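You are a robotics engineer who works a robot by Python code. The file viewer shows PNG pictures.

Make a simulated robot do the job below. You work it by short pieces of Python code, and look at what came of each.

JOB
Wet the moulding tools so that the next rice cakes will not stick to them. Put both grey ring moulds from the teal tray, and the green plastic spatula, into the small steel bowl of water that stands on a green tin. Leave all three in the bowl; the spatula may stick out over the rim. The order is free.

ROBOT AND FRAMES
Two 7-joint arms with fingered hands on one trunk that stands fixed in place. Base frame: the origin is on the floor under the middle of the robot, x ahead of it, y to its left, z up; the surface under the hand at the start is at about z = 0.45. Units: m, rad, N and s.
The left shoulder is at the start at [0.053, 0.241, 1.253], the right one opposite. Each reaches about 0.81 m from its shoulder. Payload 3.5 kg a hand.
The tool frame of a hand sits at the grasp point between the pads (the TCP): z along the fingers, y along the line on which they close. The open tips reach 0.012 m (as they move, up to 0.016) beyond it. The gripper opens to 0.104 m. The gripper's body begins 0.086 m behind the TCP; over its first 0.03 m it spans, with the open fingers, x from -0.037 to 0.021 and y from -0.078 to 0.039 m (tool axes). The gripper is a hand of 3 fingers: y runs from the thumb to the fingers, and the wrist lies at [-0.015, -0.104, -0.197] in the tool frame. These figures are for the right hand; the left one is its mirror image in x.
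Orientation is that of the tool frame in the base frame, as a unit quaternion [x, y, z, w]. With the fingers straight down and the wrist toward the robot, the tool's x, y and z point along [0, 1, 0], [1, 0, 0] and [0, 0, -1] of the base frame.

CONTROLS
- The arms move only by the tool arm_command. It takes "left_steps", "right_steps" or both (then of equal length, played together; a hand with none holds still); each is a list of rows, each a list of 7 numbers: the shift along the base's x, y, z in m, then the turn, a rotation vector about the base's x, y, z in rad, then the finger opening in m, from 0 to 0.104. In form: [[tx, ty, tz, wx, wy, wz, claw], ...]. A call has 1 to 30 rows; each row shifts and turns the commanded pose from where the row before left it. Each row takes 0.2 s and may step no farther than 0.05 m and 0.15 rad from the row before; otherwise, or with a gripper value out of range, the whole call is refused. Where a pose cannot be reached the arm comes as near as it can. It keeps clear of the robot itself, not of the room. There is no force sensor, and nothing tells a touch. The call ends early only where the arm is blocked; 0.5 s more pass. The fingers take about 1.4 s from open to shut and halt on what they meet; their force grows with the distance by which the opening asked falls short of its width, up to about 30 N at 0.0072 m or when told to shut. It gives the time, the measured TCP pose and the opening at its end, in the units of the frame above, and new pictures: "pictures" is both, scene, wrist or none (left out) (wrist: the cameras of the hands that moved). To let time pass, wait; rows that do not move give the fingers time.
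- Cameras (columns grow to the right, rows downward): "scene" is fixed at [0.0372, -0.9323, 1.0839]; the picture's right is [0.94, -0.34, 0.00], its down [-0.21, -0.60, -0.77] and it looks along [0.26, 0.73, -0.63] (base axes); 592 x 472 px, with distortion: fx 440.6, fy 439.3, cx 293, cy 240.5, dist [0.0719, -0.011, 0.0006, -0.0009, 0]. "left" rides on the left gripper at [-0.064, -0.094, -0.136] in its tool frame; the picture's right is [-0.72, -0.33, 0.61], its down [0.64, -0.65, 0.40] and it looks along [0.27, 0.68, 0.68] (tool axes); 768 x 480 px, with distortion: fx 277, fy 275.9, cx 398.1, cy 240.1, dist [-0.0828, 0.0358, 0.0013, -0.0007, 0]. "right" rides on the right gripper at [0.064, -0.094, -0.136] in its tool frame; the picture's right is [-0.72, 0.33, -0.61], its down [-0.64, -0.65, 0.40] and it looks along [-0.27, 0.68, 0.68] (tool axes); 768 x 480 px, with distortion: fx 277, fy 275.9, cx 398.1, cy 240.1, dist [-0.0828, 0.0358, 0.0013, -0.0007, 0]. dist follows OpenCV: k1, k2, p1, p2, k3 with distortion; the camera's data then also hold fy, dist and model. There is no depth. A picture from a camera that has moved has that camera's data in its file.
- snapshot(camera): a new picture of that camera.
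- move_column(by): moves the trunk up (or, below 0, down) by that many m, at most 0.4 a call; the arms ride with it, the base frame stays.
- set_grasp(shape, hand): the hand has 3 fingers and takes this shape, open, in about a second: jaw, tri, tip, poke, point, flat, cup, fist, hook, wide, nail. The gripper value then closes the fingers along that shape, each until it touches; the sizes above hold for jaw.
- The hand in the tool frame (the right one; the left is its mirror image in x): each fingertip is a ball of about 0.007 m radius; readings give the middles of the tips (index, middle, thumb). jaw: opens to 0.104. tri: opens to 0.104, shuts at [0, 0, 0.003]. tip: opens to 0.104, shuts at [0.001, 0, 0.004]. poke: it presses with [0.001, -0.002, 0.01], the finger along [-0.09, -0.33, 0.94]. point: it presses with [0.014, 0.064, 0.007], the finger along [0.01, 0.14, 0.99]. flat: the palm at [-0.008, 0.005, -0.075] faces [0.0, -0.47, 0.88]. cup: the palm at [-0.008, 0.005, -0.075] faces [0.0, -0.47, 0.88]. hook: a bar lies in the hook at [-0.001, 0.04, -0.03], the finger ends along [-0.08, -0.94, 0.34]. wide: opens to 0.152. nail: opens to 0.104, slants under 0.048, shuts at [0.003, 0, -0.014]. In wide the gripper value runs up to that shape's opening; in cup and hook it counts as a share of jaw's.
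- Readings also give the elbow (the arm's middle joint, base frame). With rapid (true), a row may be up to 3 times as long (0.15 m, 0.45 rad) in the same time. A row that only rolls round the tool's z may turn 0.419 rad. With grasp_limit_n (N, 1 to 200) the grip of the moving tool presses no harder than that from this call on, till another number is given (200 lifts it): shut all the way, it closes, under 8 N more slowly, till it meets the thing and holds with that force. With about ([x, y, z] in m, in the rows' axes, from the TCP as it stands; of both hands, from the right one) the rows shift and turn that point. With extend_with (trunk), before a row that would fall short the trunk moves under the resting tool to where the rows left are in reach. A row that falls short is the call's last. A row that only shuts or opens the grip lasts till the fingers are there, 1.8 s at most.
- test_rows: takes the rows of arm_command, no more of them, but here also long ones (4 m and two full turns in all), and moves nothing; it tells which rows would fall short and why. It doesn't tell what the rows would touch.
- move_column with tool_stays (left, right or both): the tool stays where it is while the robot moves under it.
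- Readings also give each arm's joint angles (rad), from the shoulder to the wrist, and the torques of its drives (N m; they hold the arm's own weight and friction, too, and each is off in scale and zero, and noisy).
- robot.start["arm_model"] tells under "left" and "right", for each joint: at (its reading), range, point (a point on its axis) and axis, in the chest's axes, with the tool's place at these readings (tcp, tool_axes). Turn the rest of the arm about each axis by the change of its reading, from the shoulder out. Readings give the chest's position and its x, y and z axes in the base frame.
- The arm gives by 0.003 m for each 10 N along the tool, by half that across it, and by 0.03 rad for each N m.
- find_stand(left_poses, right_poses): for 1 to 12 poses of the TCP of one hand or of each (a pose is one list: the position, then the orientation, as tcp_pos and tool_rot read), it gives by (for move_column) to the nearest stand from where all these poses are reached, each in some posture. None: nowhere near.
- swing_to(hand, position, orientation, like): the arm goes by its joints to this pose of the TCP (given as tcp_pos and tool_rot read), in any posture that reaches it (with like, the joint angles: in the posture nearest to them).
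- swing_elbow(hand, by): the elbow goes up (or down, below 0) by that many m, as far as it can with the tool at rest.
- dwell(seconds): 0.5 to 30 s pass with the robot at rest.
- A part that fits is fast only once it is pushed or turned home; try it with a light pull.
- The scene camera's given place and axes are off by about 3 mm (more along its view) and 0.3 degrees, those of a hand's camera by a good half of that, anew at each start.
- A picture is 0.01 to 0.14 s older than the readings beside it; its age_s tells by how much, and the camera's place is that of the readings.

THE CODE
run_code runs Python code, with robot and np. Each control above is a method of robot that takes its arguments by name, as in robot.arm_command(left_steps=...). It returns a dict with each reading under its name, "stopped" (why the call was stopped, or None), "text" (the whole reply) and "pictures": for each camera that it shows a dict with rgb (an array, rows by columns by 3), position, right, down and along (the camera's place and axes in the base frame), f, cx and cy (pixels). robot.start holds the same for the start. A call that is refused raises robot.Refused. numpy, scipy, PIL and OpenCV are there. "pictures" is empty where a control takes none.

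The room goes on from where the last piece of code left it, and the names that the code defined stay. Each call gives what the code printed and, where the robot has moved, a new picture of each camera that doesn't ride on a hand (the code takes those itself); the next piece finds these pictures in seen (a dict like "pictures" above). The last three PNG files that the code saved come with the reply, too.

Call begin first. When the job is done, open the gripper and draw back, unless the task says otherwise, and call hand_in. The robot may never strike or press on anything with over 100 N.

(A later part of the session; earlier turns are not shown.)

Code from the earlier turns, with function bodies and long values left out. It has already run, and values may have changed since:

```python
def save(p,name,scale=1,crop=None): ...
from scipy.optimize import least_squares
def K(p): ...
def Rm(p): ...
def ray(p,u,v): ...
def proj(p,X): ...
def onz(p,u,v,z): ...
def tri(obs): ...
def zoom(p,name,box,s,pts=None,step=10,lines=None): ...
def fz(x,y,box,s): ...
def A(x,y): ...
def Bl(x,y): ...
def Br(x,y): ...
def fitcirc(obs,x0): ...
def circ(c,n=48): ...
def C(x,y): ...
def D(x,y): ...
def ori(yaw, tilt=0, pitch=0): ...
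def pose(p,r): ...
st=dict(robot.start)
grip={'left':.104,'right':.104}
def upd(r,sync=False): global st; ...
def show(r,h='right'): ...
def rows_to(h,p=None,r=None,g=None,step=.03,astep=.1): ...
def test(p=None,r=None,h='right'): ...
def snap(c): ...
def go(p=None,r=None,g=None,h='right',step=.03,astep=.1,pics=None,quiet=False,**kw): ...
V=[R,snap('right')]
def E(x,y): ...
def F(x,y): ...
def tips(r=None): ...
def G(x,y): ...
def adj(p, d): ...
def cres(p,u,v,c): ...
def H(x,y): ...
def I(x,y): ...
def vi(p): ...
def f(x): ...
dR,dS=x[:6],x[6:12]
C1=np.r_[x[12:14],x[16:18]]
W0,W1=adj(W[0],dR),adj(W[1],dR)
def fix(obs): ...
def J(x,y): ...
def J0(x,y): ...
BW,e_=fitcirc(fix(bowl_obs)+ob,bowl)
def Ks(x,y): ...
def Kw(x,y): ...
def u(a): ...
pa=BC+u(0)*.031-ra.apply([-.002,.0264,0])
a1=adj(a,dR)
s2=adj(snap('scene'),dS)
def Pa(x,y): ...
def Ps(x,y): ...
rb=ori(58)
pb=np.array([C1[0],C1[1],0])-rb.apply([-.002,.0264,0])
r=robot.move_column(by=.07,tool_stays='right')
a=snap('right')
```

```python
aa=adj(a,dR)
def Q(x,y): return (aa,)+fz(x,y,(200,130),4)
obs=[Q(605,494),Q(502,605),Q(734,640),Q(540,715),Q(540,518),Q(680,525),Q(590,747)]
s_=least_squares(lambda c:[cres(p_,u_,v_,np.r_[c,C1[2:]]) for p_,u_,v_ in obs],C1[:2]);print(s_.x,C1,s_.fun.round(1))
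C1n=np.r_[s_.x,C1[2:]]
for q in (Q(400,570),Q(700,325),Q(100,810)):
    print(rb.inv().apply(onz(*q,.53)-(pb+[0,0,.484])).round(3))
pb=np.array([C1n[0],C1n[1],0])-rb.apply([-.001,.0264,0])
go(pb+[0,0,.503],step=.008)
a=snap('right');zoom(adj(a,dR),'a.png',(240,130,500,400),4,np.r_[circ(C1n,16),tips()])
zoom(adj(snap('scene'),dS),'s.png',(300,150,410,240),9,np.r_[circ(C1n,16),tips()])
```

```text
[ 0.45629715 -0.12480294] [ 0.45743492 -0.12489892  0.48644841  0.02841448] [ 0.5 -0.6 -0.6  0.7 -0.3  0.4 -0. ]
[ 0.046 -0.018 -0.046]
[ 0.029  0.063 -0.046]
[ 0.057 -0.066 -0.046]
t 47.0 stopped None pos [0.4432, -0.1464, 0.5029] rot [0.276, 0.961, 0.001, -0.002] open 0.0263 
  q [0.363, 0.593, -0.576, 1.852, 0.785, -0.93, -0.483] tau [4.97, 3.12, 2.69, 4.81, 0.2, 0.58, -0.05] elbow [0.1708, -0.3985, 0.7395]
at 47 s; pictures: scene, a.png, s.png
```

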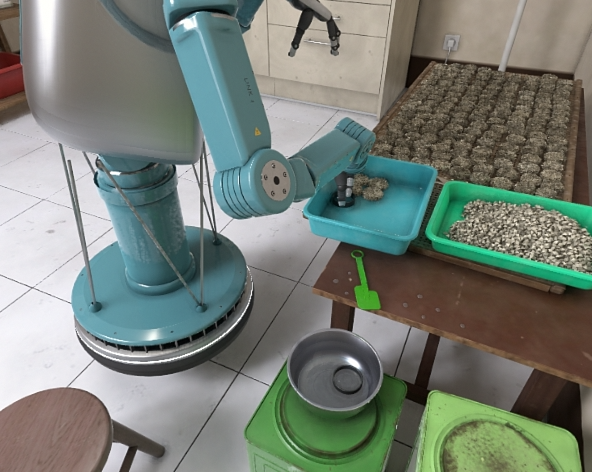

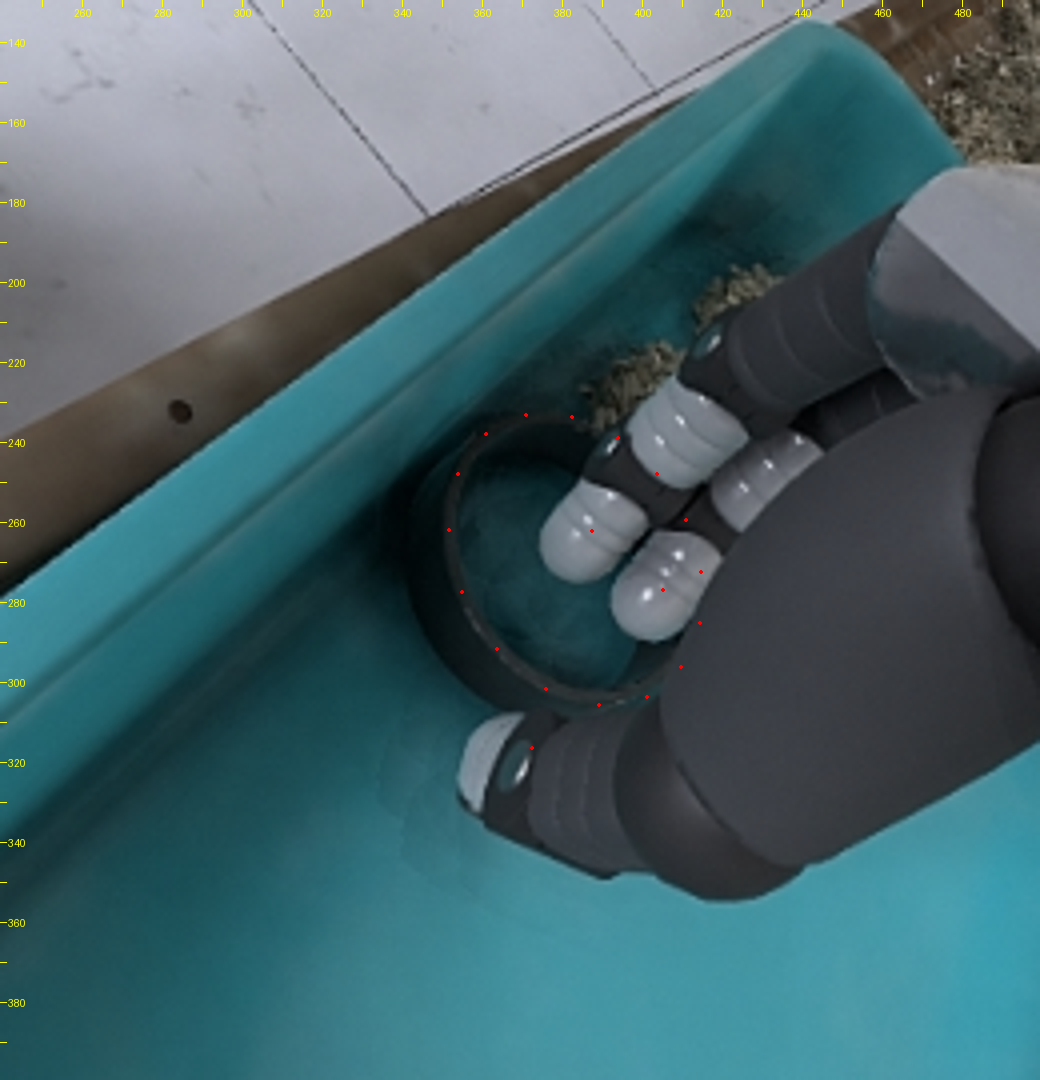

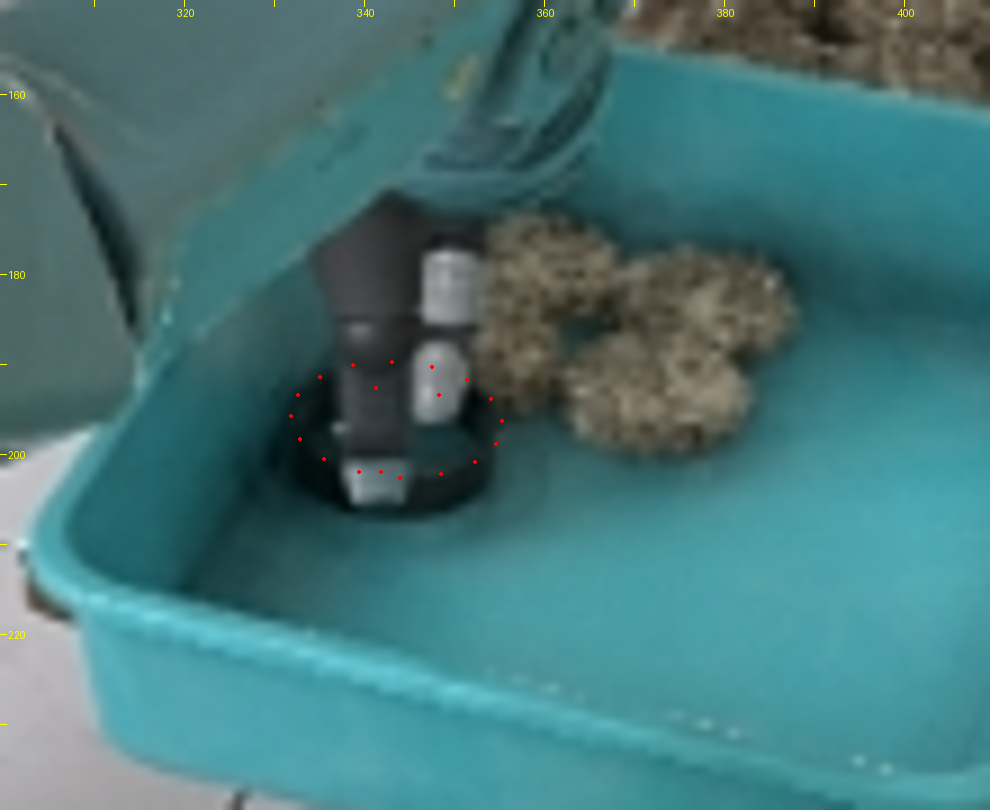

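```python
go(pb+[0,0,.488],step=.005)
go(pb+[0,0,.4838],step=.003)
go(g=.012,quiet=True)
go(g=0,grasp_limit_n=12);print(st['right_fingertips'])
r=robot.dwell(seconds=.5);upd(r);show(r)
a=snap('right');zoom(a,'a.png',(280,160,480,370),4)
go(pb+[.001,-.004,.51],step=.006);print(st['right_fingertips'])
a=snap('right');s1=snap('scene')
zoom(a,'b.png',(280,160,480,370),4)
zoom(s1,'s.png',(300,150,410,240),9)
```

```text
t 48.3 stopped None pos [0.4435, -0.1468, 0.4885] rot [0.276, 0.961, 0.001, -0.002] open 0.0263 
  q [0.361, 0.581, -0.588, 1.801, 0.792, -0.892, -0.515] tau [5.15, 2.67, 2.3, 4.61, 0.23, 0.62, -0.08] elbow [0.1699, -0.3915, 0.7383]
t 48.9 stopped None pos [0.4429, -0.1481, 0.4862] rot [0.276, 0.961, 0.001, -0.002] open 0.0263 
  q [0.36, 0.581, -0.59, 1.789, 0.796, -0.88, -0.524] tau [4.76, 3.43, 3.01, 5.4, 0.36, 0.57, -0.08] elbow [0.1698, -0.3933, 0.7366]
t 50.6 stopped None pos [0.442, -0.1485, 0.4841] rot [0.276, 0.961, 0.002, -0.002] open 0.011 
  q [0.36, 0.579, -0.592, 1.785, 0.796, -0.878, -0.527] tau [5.15, 3.47, 2.51, 4.9, 0.27, 0.41, -0.02] elbow [0.1691, -0.3896, 0.7354]
[[0.0054, 0.0091, 0.0028], [-0.0113, 0.0108, 0.0032], [0.0006, -0.0064, 0.0012]]
t 51.1 stopped None pos [0.442, -0.1486, 0.4841] rot [0.276, 0.961, 0.002, -0.002] open 0.0095 
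  q [0.36, 0.579, -0.592, 1.785, 0.796, -0.878, -0.525] tau [5.11, 3.43, 2.58, 4.8, 0.23, 0.45, -0.04] elbow [0.1691, -0.3896, 0.7354]
t 52.6 stopped None pos [0.4437, -0.1516, 0.5098] rot [0.276, 0.961, 0.001, -0.002] open 0.009 
  q [0.365, 0.614, -0.569, 1.874, 0.799, -0.941, -0.473] tau [5.39, 2.9, 2.79, 4.64, 0.36, 0.43, -0.09] elbow [0.169, -0.4016, 0.7405]
[[0.0055, 0.0092, 0.0026], [-0.0108, 0.0096, 0.0029], [0.0006, -0.0064, 0.0012]]
at 53 s; pictures: scene, a.png, b.png, s.png
```

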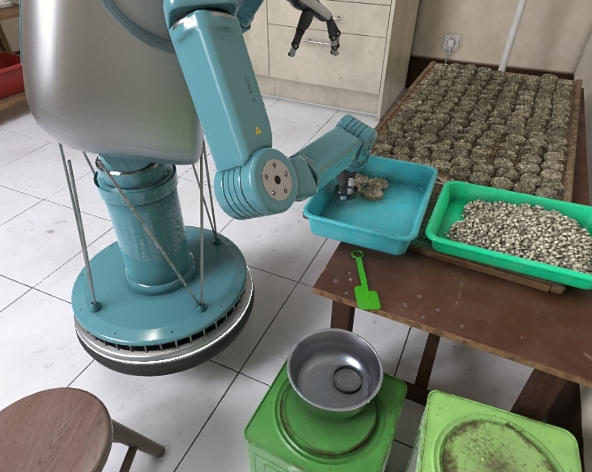

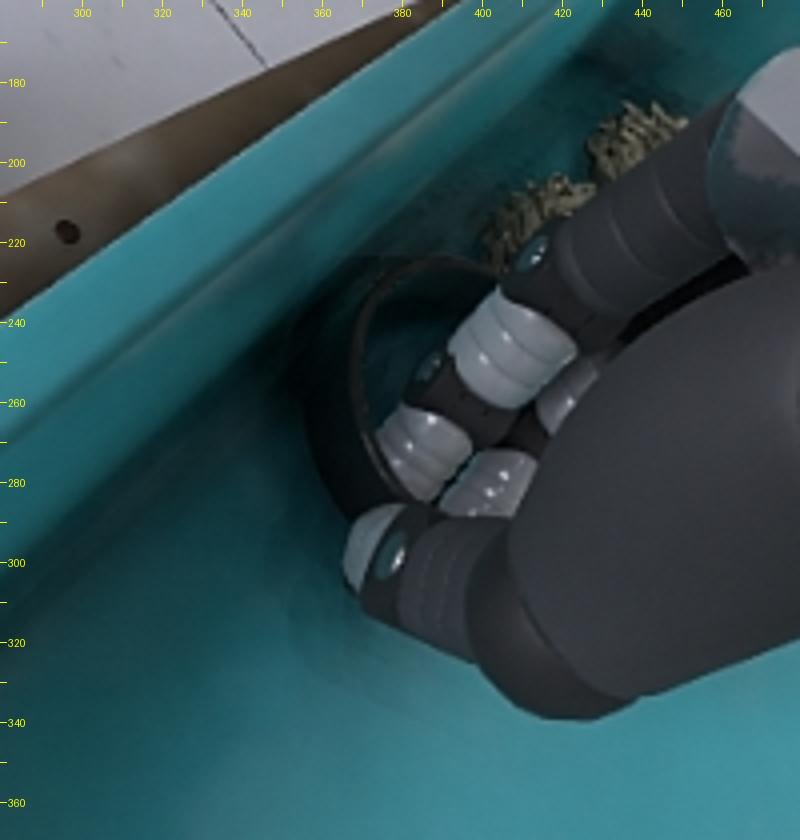

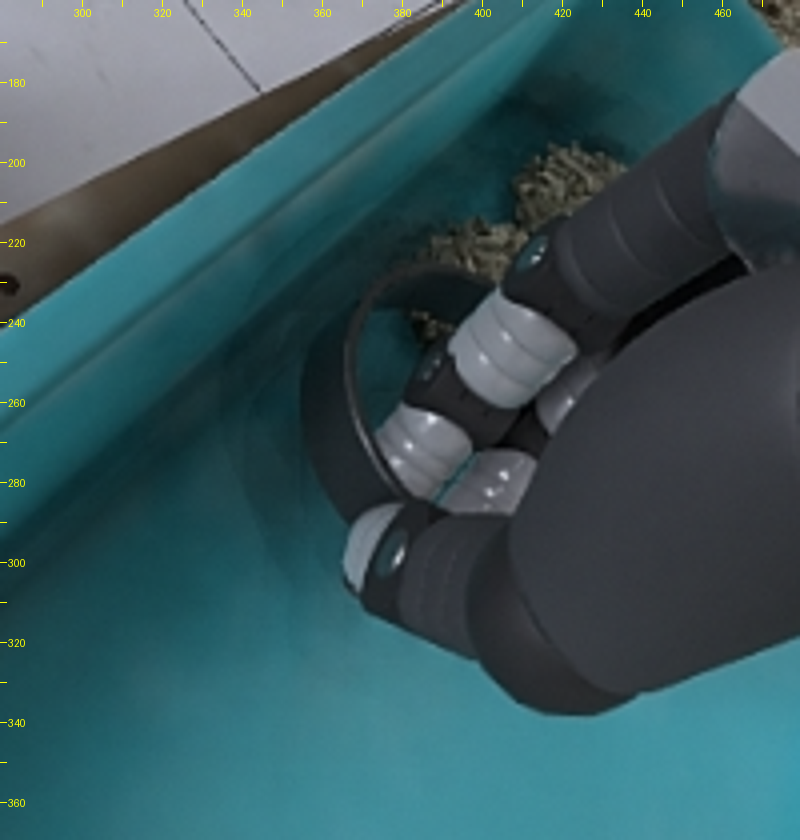

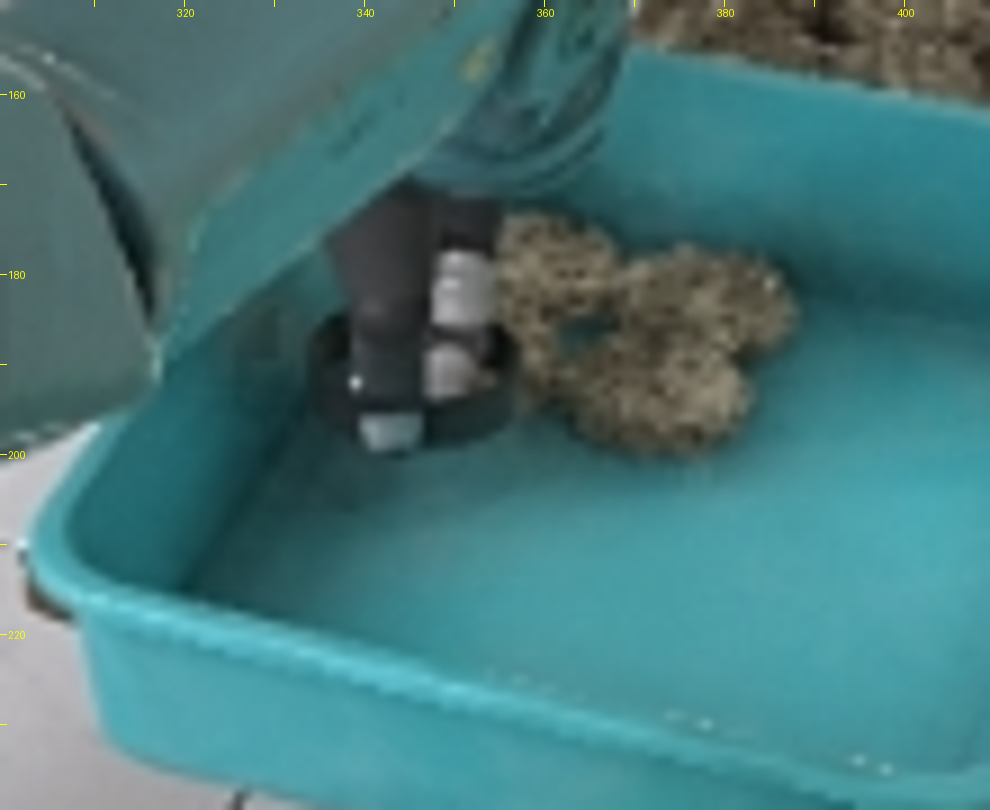

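```python
go(pb+[.008,-.012,.585],step=.015)
go([.37,-.36,.585],ori(58),step=.025)
go([.26,-.51,.50],ori(58),step=.025)
r=robot.move_column(by=-.07,tool_stays='right');upd(r,True);show(r);print(r['chest position'],r['left_tcp_pos'])
BC=np.array([.2662,-.508,0])
rB=ori(105); cB=BC+u(160)*.030
pB=cB-rB.apply([-.001,.0264,0])
test(pB+[0,0,.45],rB);test(pB+[0,0,.348],rB)
```

```text
t 54.2 stopped None pos [0.4514, -0.1609, 0.5861] rot [0.276, 0.961, 0.002, -0.002] open 0.009 
  q [0.426, 0.698, -0.503, 2.079, 0.864, -1.119, -0.344] tau [6.15, 4.27, 3.27, 4.46, 0.32, 0.48, -0.06] elbow [0.1874, -0.4248, 0.762]
t 56.4 stopped None pos [0.3712, -0.3617, 0.5858] rot [0.276, 0.961, 0.002, -0.003] open 0.0067 
  q [-0.452, 1.183, 0.234, 2.012, 1.628, -0.731, -1.021] tau [2.48, 7.53, 4.18, 2.66, 0.33, 0.29, 0.0] elbow [0.0843, -0.5213, 0.9027]
t 58.6 stopped None pos [0.2606, -0.5107, 0.5011] rot [0.276, 0.961, 0.002, -0.002] open 0.0067 
  q [-0.499, 0.909, 0.396, 1.4, 1.943, -1.059, -1.88] tau [-1.6, 7.72, 3.86, 2.02, 0.38, -0.2, -0.01] elbow [0.0283, -0.4873, 0.8602]
t 60.4 stopped None pos [0.2606, -0.5107, 0.501] rot [0.276, 0.961, 0.001, -0.002] open 0.0069 
  q [-0.757, 0.874, 0.728, 1.651, 1.993, -1.094, -1.808] tau [-3.08, 3.8, 4.71, 1.53, 0.4, -0.31, 0.02] elbow [0.0129, -0.4849, 0.8444]
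[0.156, 0.0002, 0.9364] [0.4878, 0.1678, 0.6676]
every row is in reach
right fingertips at the last pose, as now bent (base frame): [[0.237, -0.517, 0.447], [0.252, -0.511, 0.447], [0.245, -0.53, 0.449]]
every row is in reach
right fingertips at the last pose, as now bent (base frame): [[0.237, -0.517, 0.345], [0.252, -0.511, 0.345], [0.245, -0.53, 0.347]]
at 60 s; pictures: scene
```

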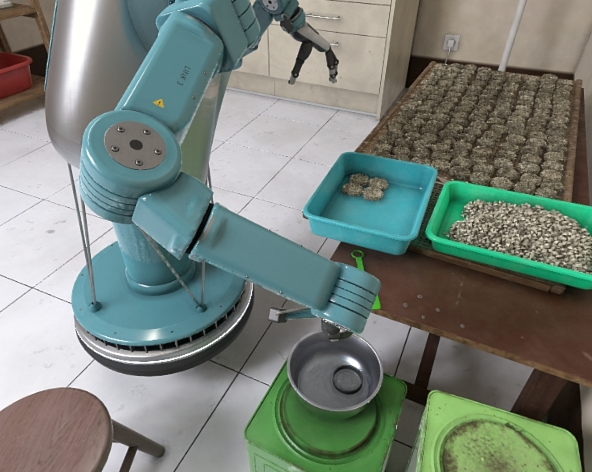

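```python
go(pB+[0,0,.46],rB,step=.015,astep=.08)
go(pB+[0,0,.405],step=.012)
BW=np.array([.2662,-.508,.4005,.0866]);CA=np.array([.2963,-.5093,.3496,.0288])
a=snap('right');zoom(adj(a,dR),'a.png',(180,130,530,480),3,np.r_[circ(BW),circ(CA,24),circ([*cB[:2],.336,.0284],24)])
```

```text
t 63.1 stopped None pos [0.244, -0.5246, 0.4601] rot [-0.133, 0.991, 0.0, 0.001] open 0.0069 
  q [-0.494, 1.133, 0.347, 1.414, 1.894, -1.361, -2.436] tau [-0.53, 6.79, 4.04, 0.11, 0.32, -0.63, -0.05] elbow [0.0927, -0.5183, 0.8328]
t 64.4 stopped None pos [0.2442, -0.5242, 0.4065] rot [-0.132, 0.991, 0.001, 0.001] open 0.0069 
  q [-0.154, 1.063, 0.023, 1.185, 1.827, -1.344, -2.532] tau [-0.24, 10.22, 3.48, 0.86, 0.17, -0.51, 0.0] elbow [0.1129, -0.5052, 0.7901]
at 64 s; pictures: scene, a.png
```

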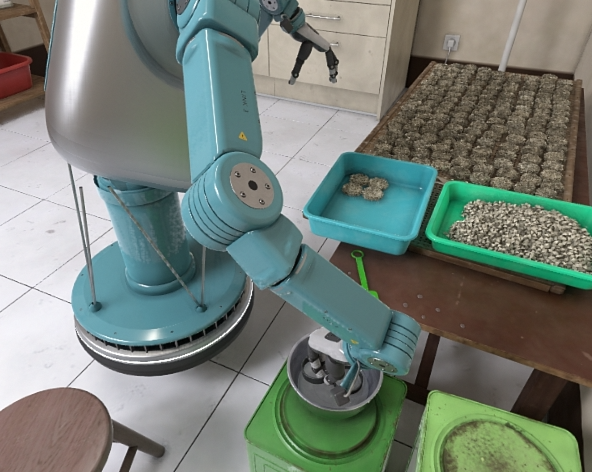

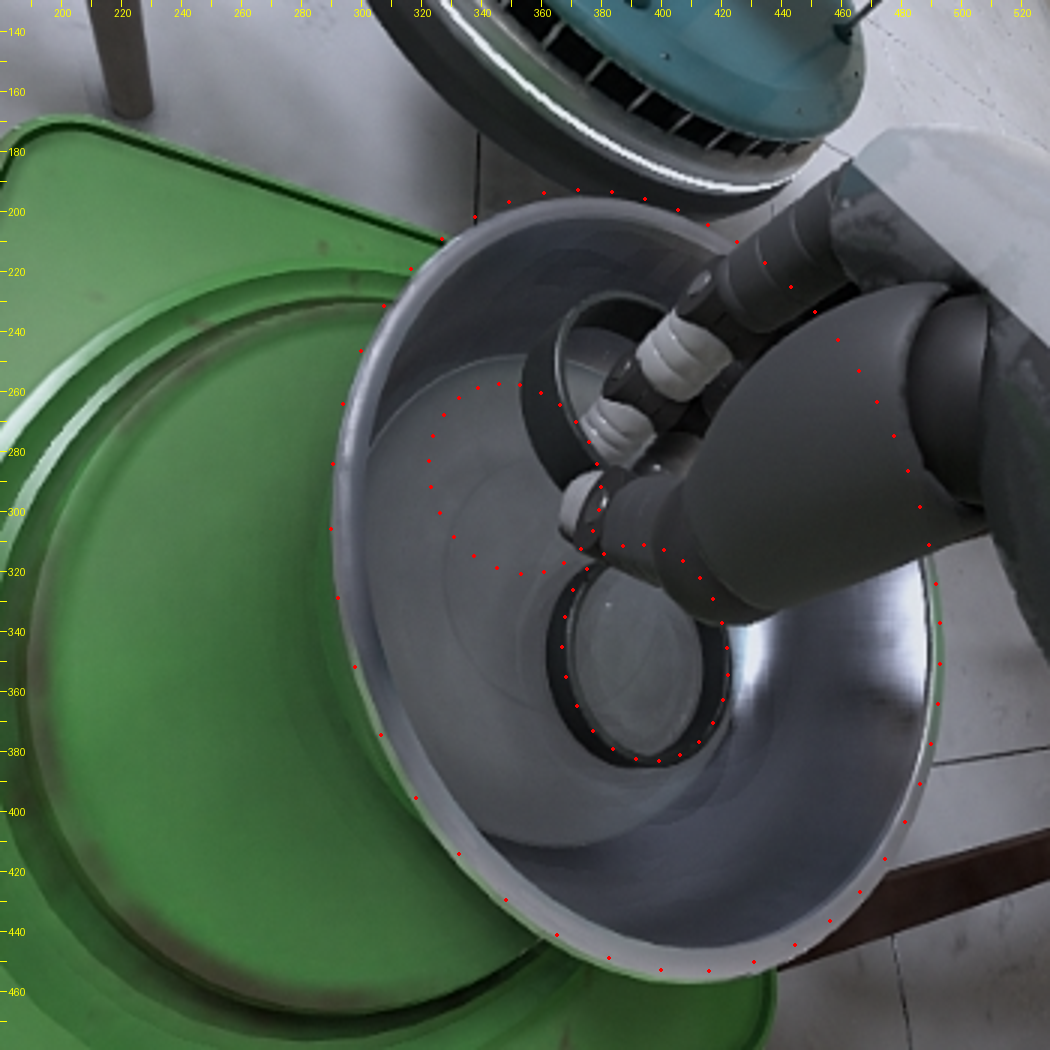

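```python
pB=pB+[.0005,-.001,0]
go(pB+[0,0,.366],step=.007)
a=snap('right');zoom(adj(a,dR),'a.png',(260,140,540,430),3.6,np.r_[circ(CA,24),circ([*cB[:2],.336,.0284],24)])
go(pB+[0,0,.358],step=.003)
go(pB+[0,0,.3545],step=.003)
a=snap('right');zoom(adj(a,dR),'b.png',(260,140,540,430),3.6)
zoom(adj(snap('scene'),dS),'s.png',(230,310,430,472),5,circ(BW))
```

```text
t 65.9 stopped None pos [0.245, -0.5266, 0.3657] rot [-0.131, 0.991, 0.001, 0.002] open 0.0069 
  q [0.068, 0.963, -0.103, 0.963, 1.737, -1.377, -2.63] tau [0.25, 11.11, 2.8, 0.75, 0.16, -0.56, 0.01] elbow [0.1341, -0.4869, 0.7551]
t 66.9 stopped None pos [0.2451, -0.527, 0.3588] rot [-0.132, 0.991, 0.0, 0.001] open 0.007 
  q [0.106, 0.942, -0.122, 0.918, 1.719, -1.377, -2.651] tau [1.18, 10.6, 2.44, 0.13, 0.11, -0.71, -0.08] elbow [0.1391, -0.4828, 0.7502]
t 67.5 stopped None pos [0.2447, -0.5257, 0.3551] rot [-0.131, 0.991, 0.002, 0.001] open 0.0073 
  q [0.127, 0.932, -0.133, 0.892, 1.71, -1.381, -2.663] tau [0.77, 10.83, 2.39, 0.24, 0.1, -0.62, -0.04] elbow [0.1425, -0.4816, 0.7459]
at 68 s; pictures: scene, a.png, b.png, s.png
```

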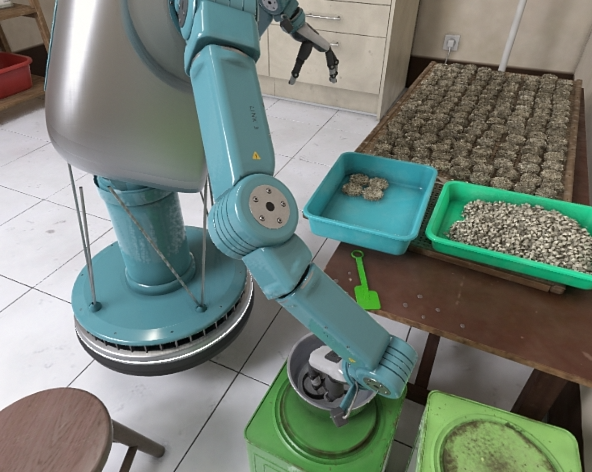

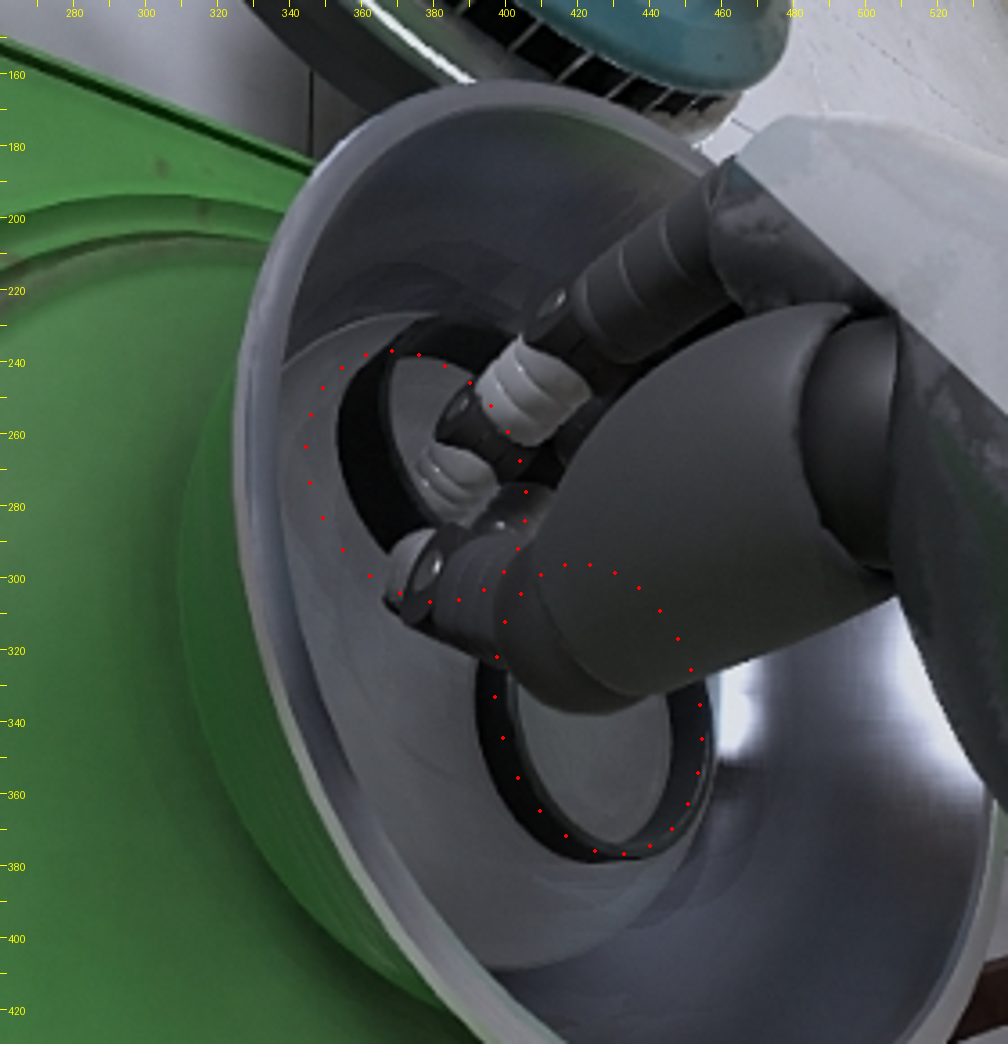

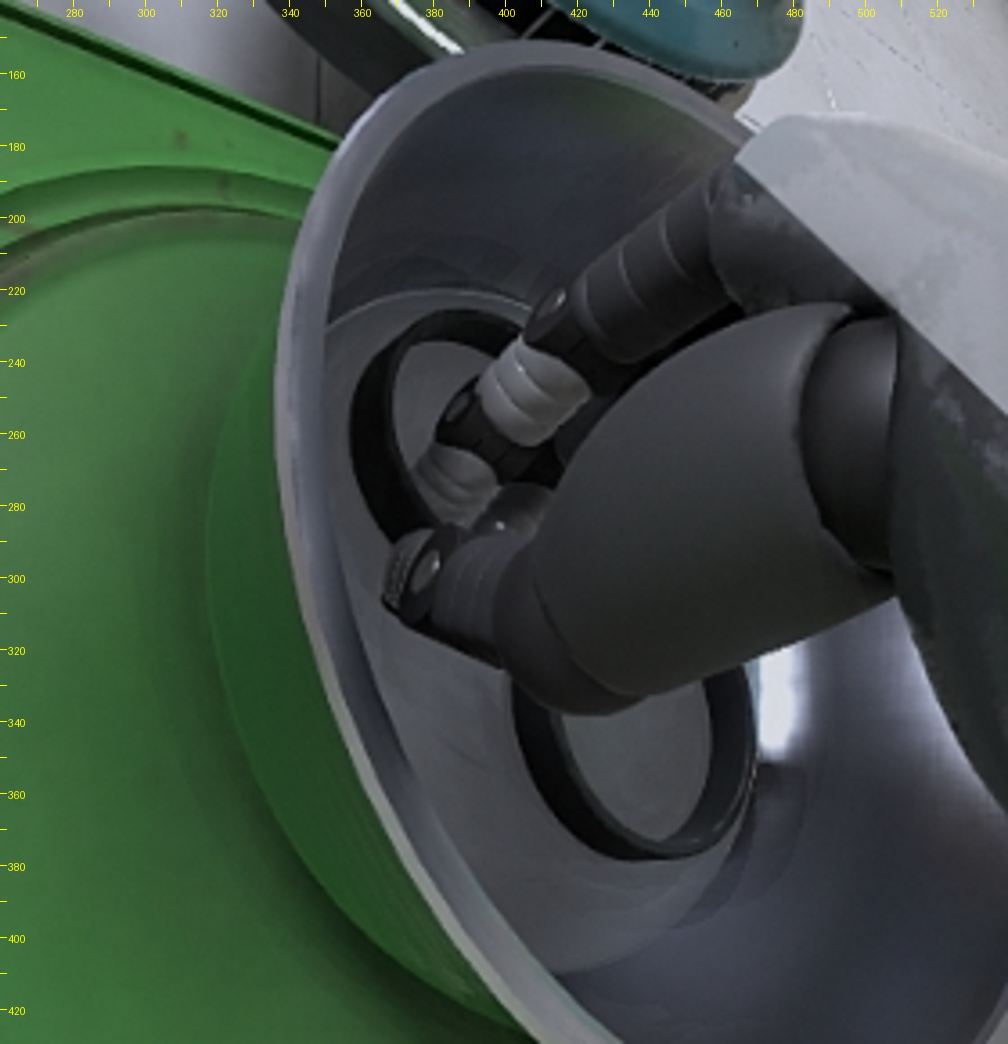

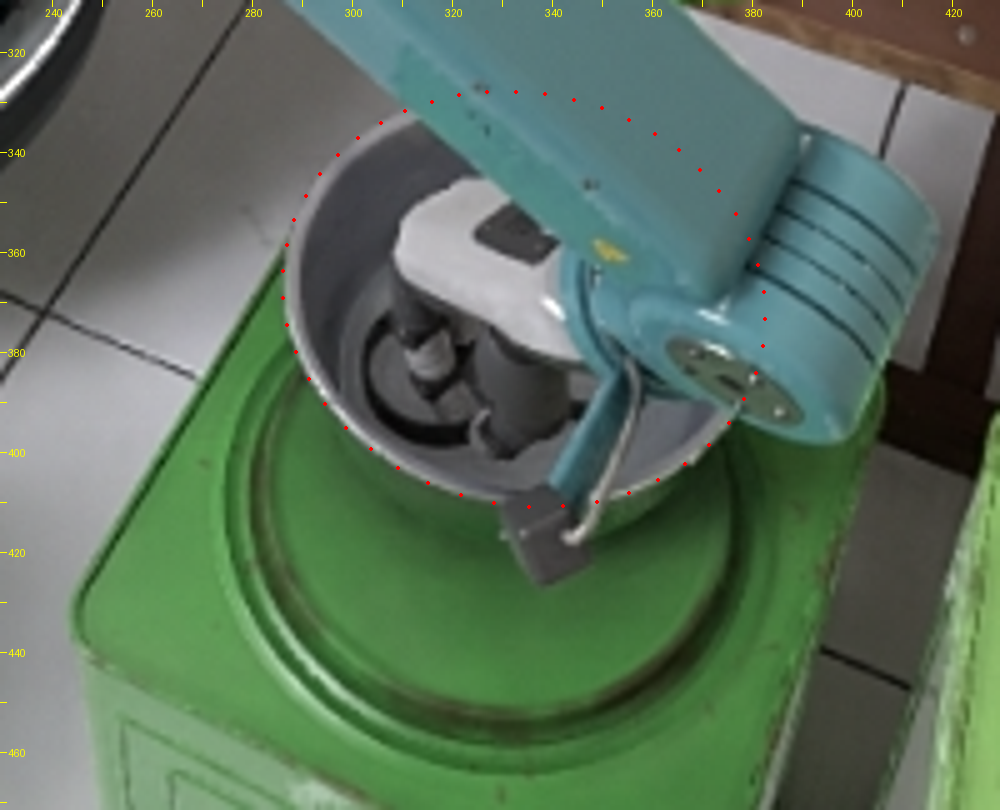

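```python
go(pB+[0,0,.353],step=.003)
go(g=.019);r=robot.dwell(seconds=.5)
go(pB+[0,0,.378],step=.005)
a=snap('right');zoom(adj(a,dR),'a.png',(260,140,540,430),3.6)
go(pB+[0,0,.47],step=.015)
go([.27,-.52,.50],ori(20),step=.02)
a=snap('right');zoom(adj(a,dR),'b.png',(150,170,460,480),3.4)
s2=adj(snap('scene'),dS);zoom(s2,'s.png',(230,310,430,472),5,circ(BW))
```

```text
t 68.0 stopped None pos [0.2444, -0.5259, 0.3543] rot [-0.132, 0.991, 0.0, 0.002] open 0.0073 
  q [0.131, 0.929, -0.134, 0.885, 1.707, -1.379, -2.669] tau [-0.36, 10.7, 2.12, 0.52, 0.09, -0.61, 0.03] elbow [0.1424, -0.4794, 0.7422]
t 69.0 stopped None pos [0.2441, -0.5261, 0.3543] rot [-0.132, 0.991, 0.0, 0.001] open 0.0183 
  q [0.133, 0.929, -0.136, 0.883, 1.705, -1.381, -2.669] tau [1.29, 10.91, 2.4, 0.32, 0.25, -0.46, -0.08] elbow [0.1424, -0.4794, 0.7422]
t 71.1 stopped None pos [0.2448, -0.5253, 0.3773] rot [-0.132, 0.991, 0.0, 0.001] open 0.0184 
  q [-0.003, 0.991, -0.061, 1.044, 1.758, -1.368, -2.592] tau [0.61, 10.83, 2.99, 0.41, 0.31, -0.63, -0.06] elbow [0.1278, -0.4917, 0.7647]
t 72.9 stopped None pos [0.2442, -0.5241, 0.4698] rot [-0.132, 0.991, -0.001, 0.002] open 0.0184 
  q [-0.562, 1.15, 0.4, 1.443, 1.92, -1.351, -2.426] tau [-0.45, 6.41, 3.93, 0.42, 0.24, -0.6, -0.03] elbow [0.0958, -0.5211, 0.8428]
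t 76.3 stopped None pos [0.2696, -0.5225, 0.4988] rot [0.573, 0.82, 0.001, -0.002] open 0.0184 
  q [-0.89, 0.749, 0.752, 1.813, 1.955, -0.635, -1.288] tau [-3.44, 1.75, 4.43, 1.28, 0.41, 0.03, -0.07] elbow [-0.0232, -0.4619, 0.8579]
at 76 s; pictures: scene, a.png, b.png, s.png
```

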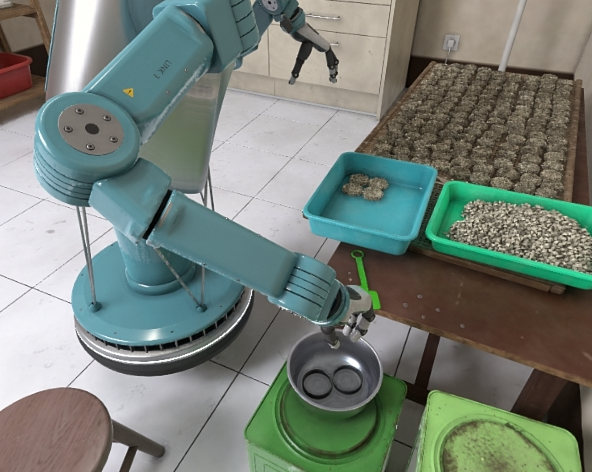

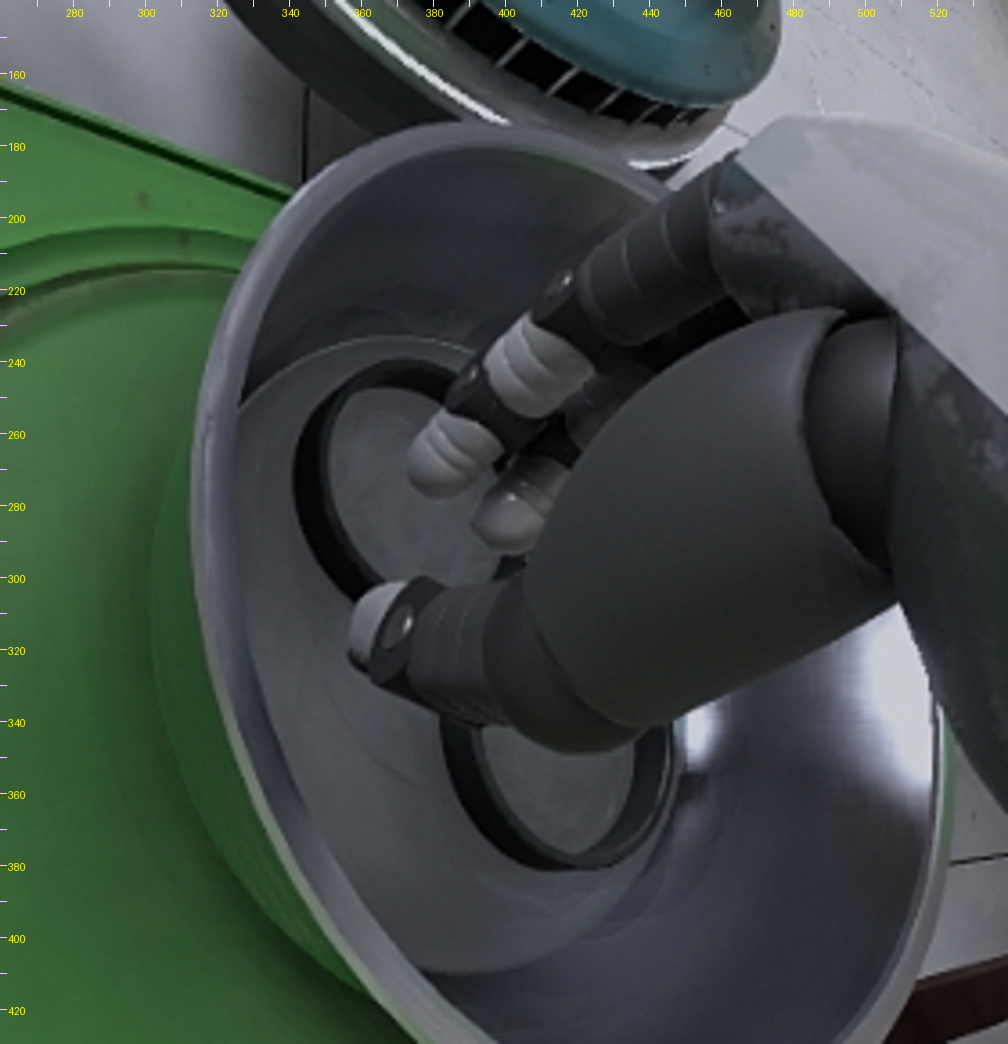

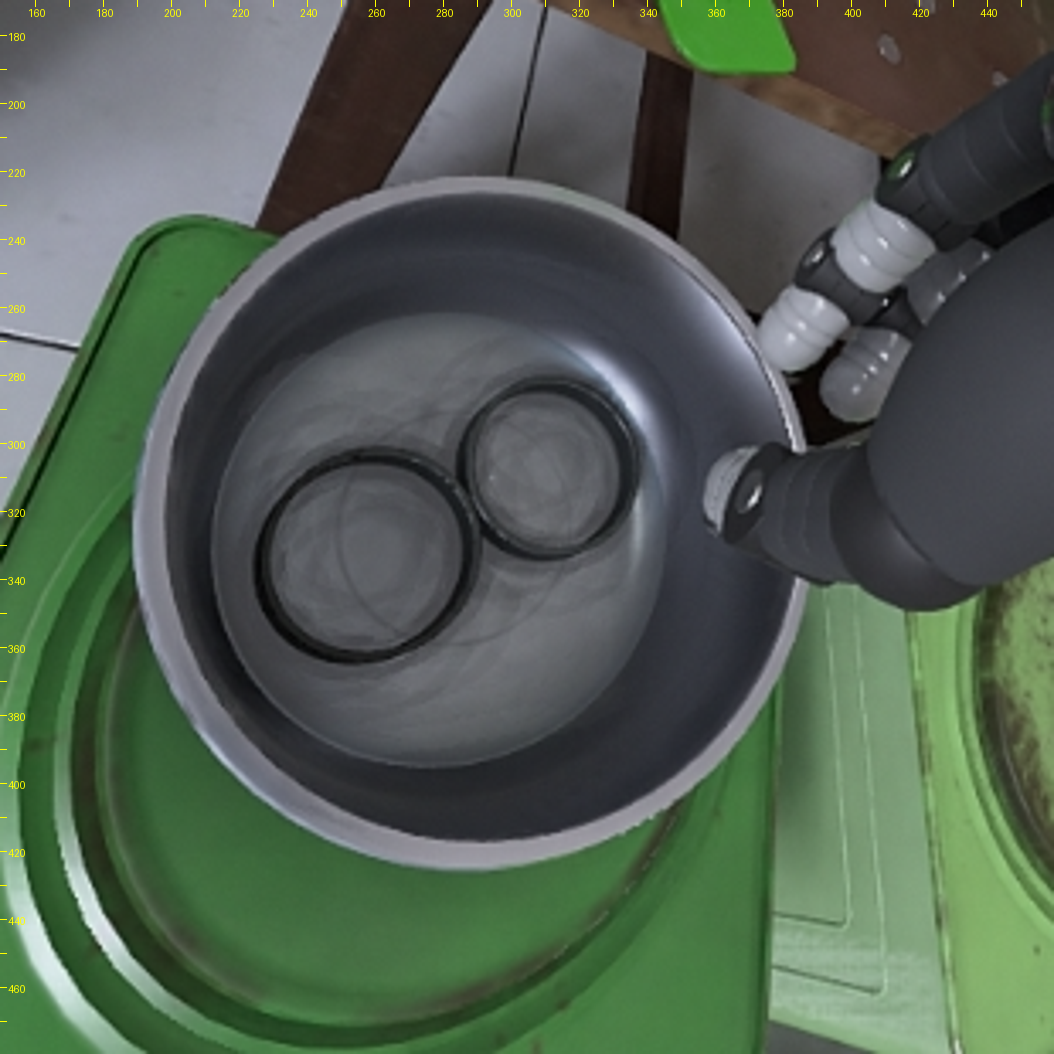

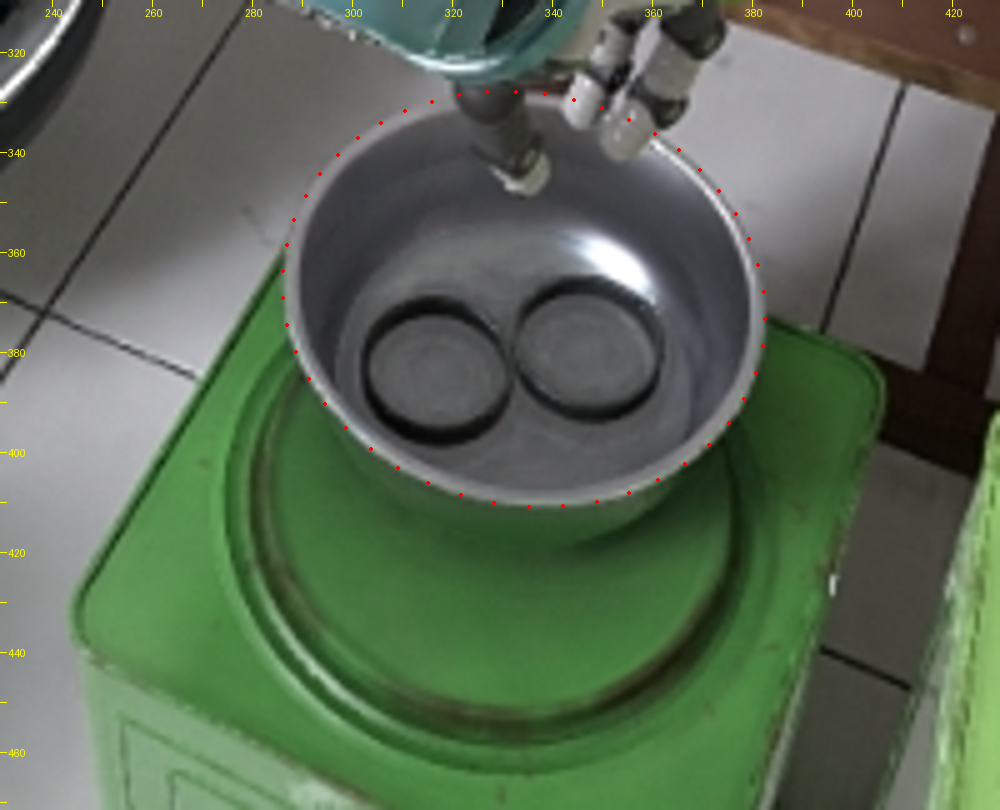

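```python
go([.27,-.52,.53],ori(0),quiet=True)
r=robot.set_grasp(shape='nail',hand='right');upd(r);grip['right']=.104;show(r);print(r['right_fingertips'])
go(g=.026);r=robot.dwell(seconds=.5);upd(r);print(r['right_fingertips'],r['right_opening'])
rs=ori(-17.5)
test([.386,-.385,.53],rs);test([.386,-.385,.45],rs)
go([.386,-.40,.53],rs,step=.02)
X=[snap('right')];save(X[0],'a.png',1.5)
```

```text
t 78.5 stopped None pos [0.2706, -0.5216, 0.5295] rot [0.706, 0.708, 0.003, 0.002] open 0.1005 
  q [-0.89, 0.569, 0.85, 2.021, 1.529, -0.574, -0.674] tau [-4.94, 2.26, 4.76, 2.06, 0.22, 0.45, -0.06] elbow [-0.0612, -0.4182, 0.8524]
[[0.0004, 0.0564, 0.0026], [-0.0088, -0.0025, -0.0445], [0.0001, -0.0582, 0.0018]]
t 80.8 stopped None pos [0.2706, -0.5215, 0.5294] rot [0.706, 0.708, 0.003, 0.002] open 0.0256 
  q [-0.89, 0.569, 0.85, 2.021, 1.529, -0.574, -0.674] tau [-4.78, 2.2, 4.64, 1.86, 0.21, 0.42, -0.05] elbow [-0.0612, -0.4182, 0.8524]
[[0.002, 0.0198, -0.0132], [-0.0085, -0.0041, -0.047], [0.0021, -0.0207, -0.0151]] 0.0253
every row is in reach
right fingertips at the last pose, as now bent (base frame): [[0.406, -0.39, 0.543], [0.38, -0.393, 0.577], [0.367, -0.378, 0.545]]
every row is in reach
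right fingertips at the last pose, as now bent (base frame): [[0.406, -0.39, 0.463], [0.38, -0.393, 0.497], [0.367, -0.378, 0.465]]
t 83.4 stopped None pos [0.3861, -0.4032, 0.53] rot [0.805, 0.593, 0.0, 0.001] open 0.0253 
  q [-0.297, 0.358, 0.475, 2.384, 0.403, -1.115, 0.286] tau [-1.75, 4.56, 2.8, 4.98, -0.03, 0.64, -0.08] elbow [0.0053, -0.3589, 0.7075]
at 83 s; pictures: scene, a.png
```

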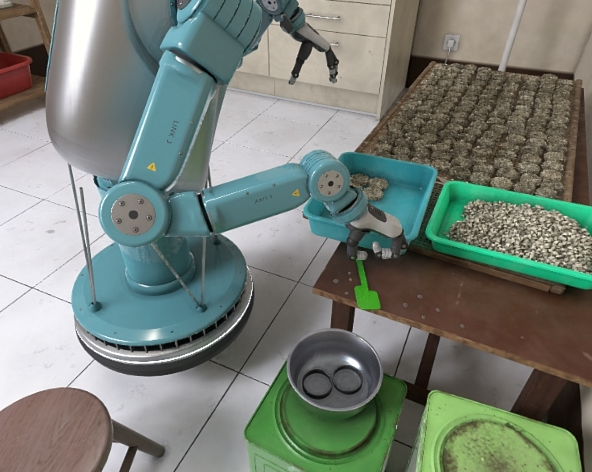

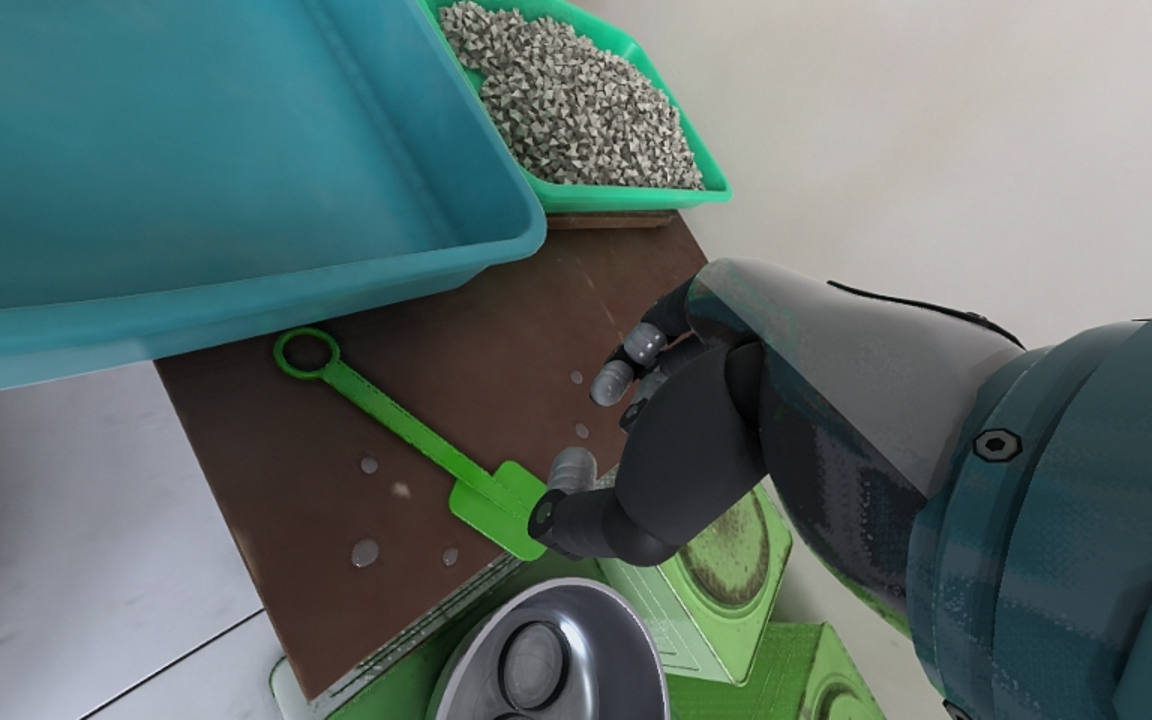

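```python
X0=adj(X[0],dR)
zoom(X0,'a.png',(170,200,410,390),5)
zoom(W0,'b.png',(240,200,360,395),5.5)
zoom(W1,'c.png',(295,50,400,205),7)
```

```text
at 83 s; pictures: a.png, b.png, c.png
```

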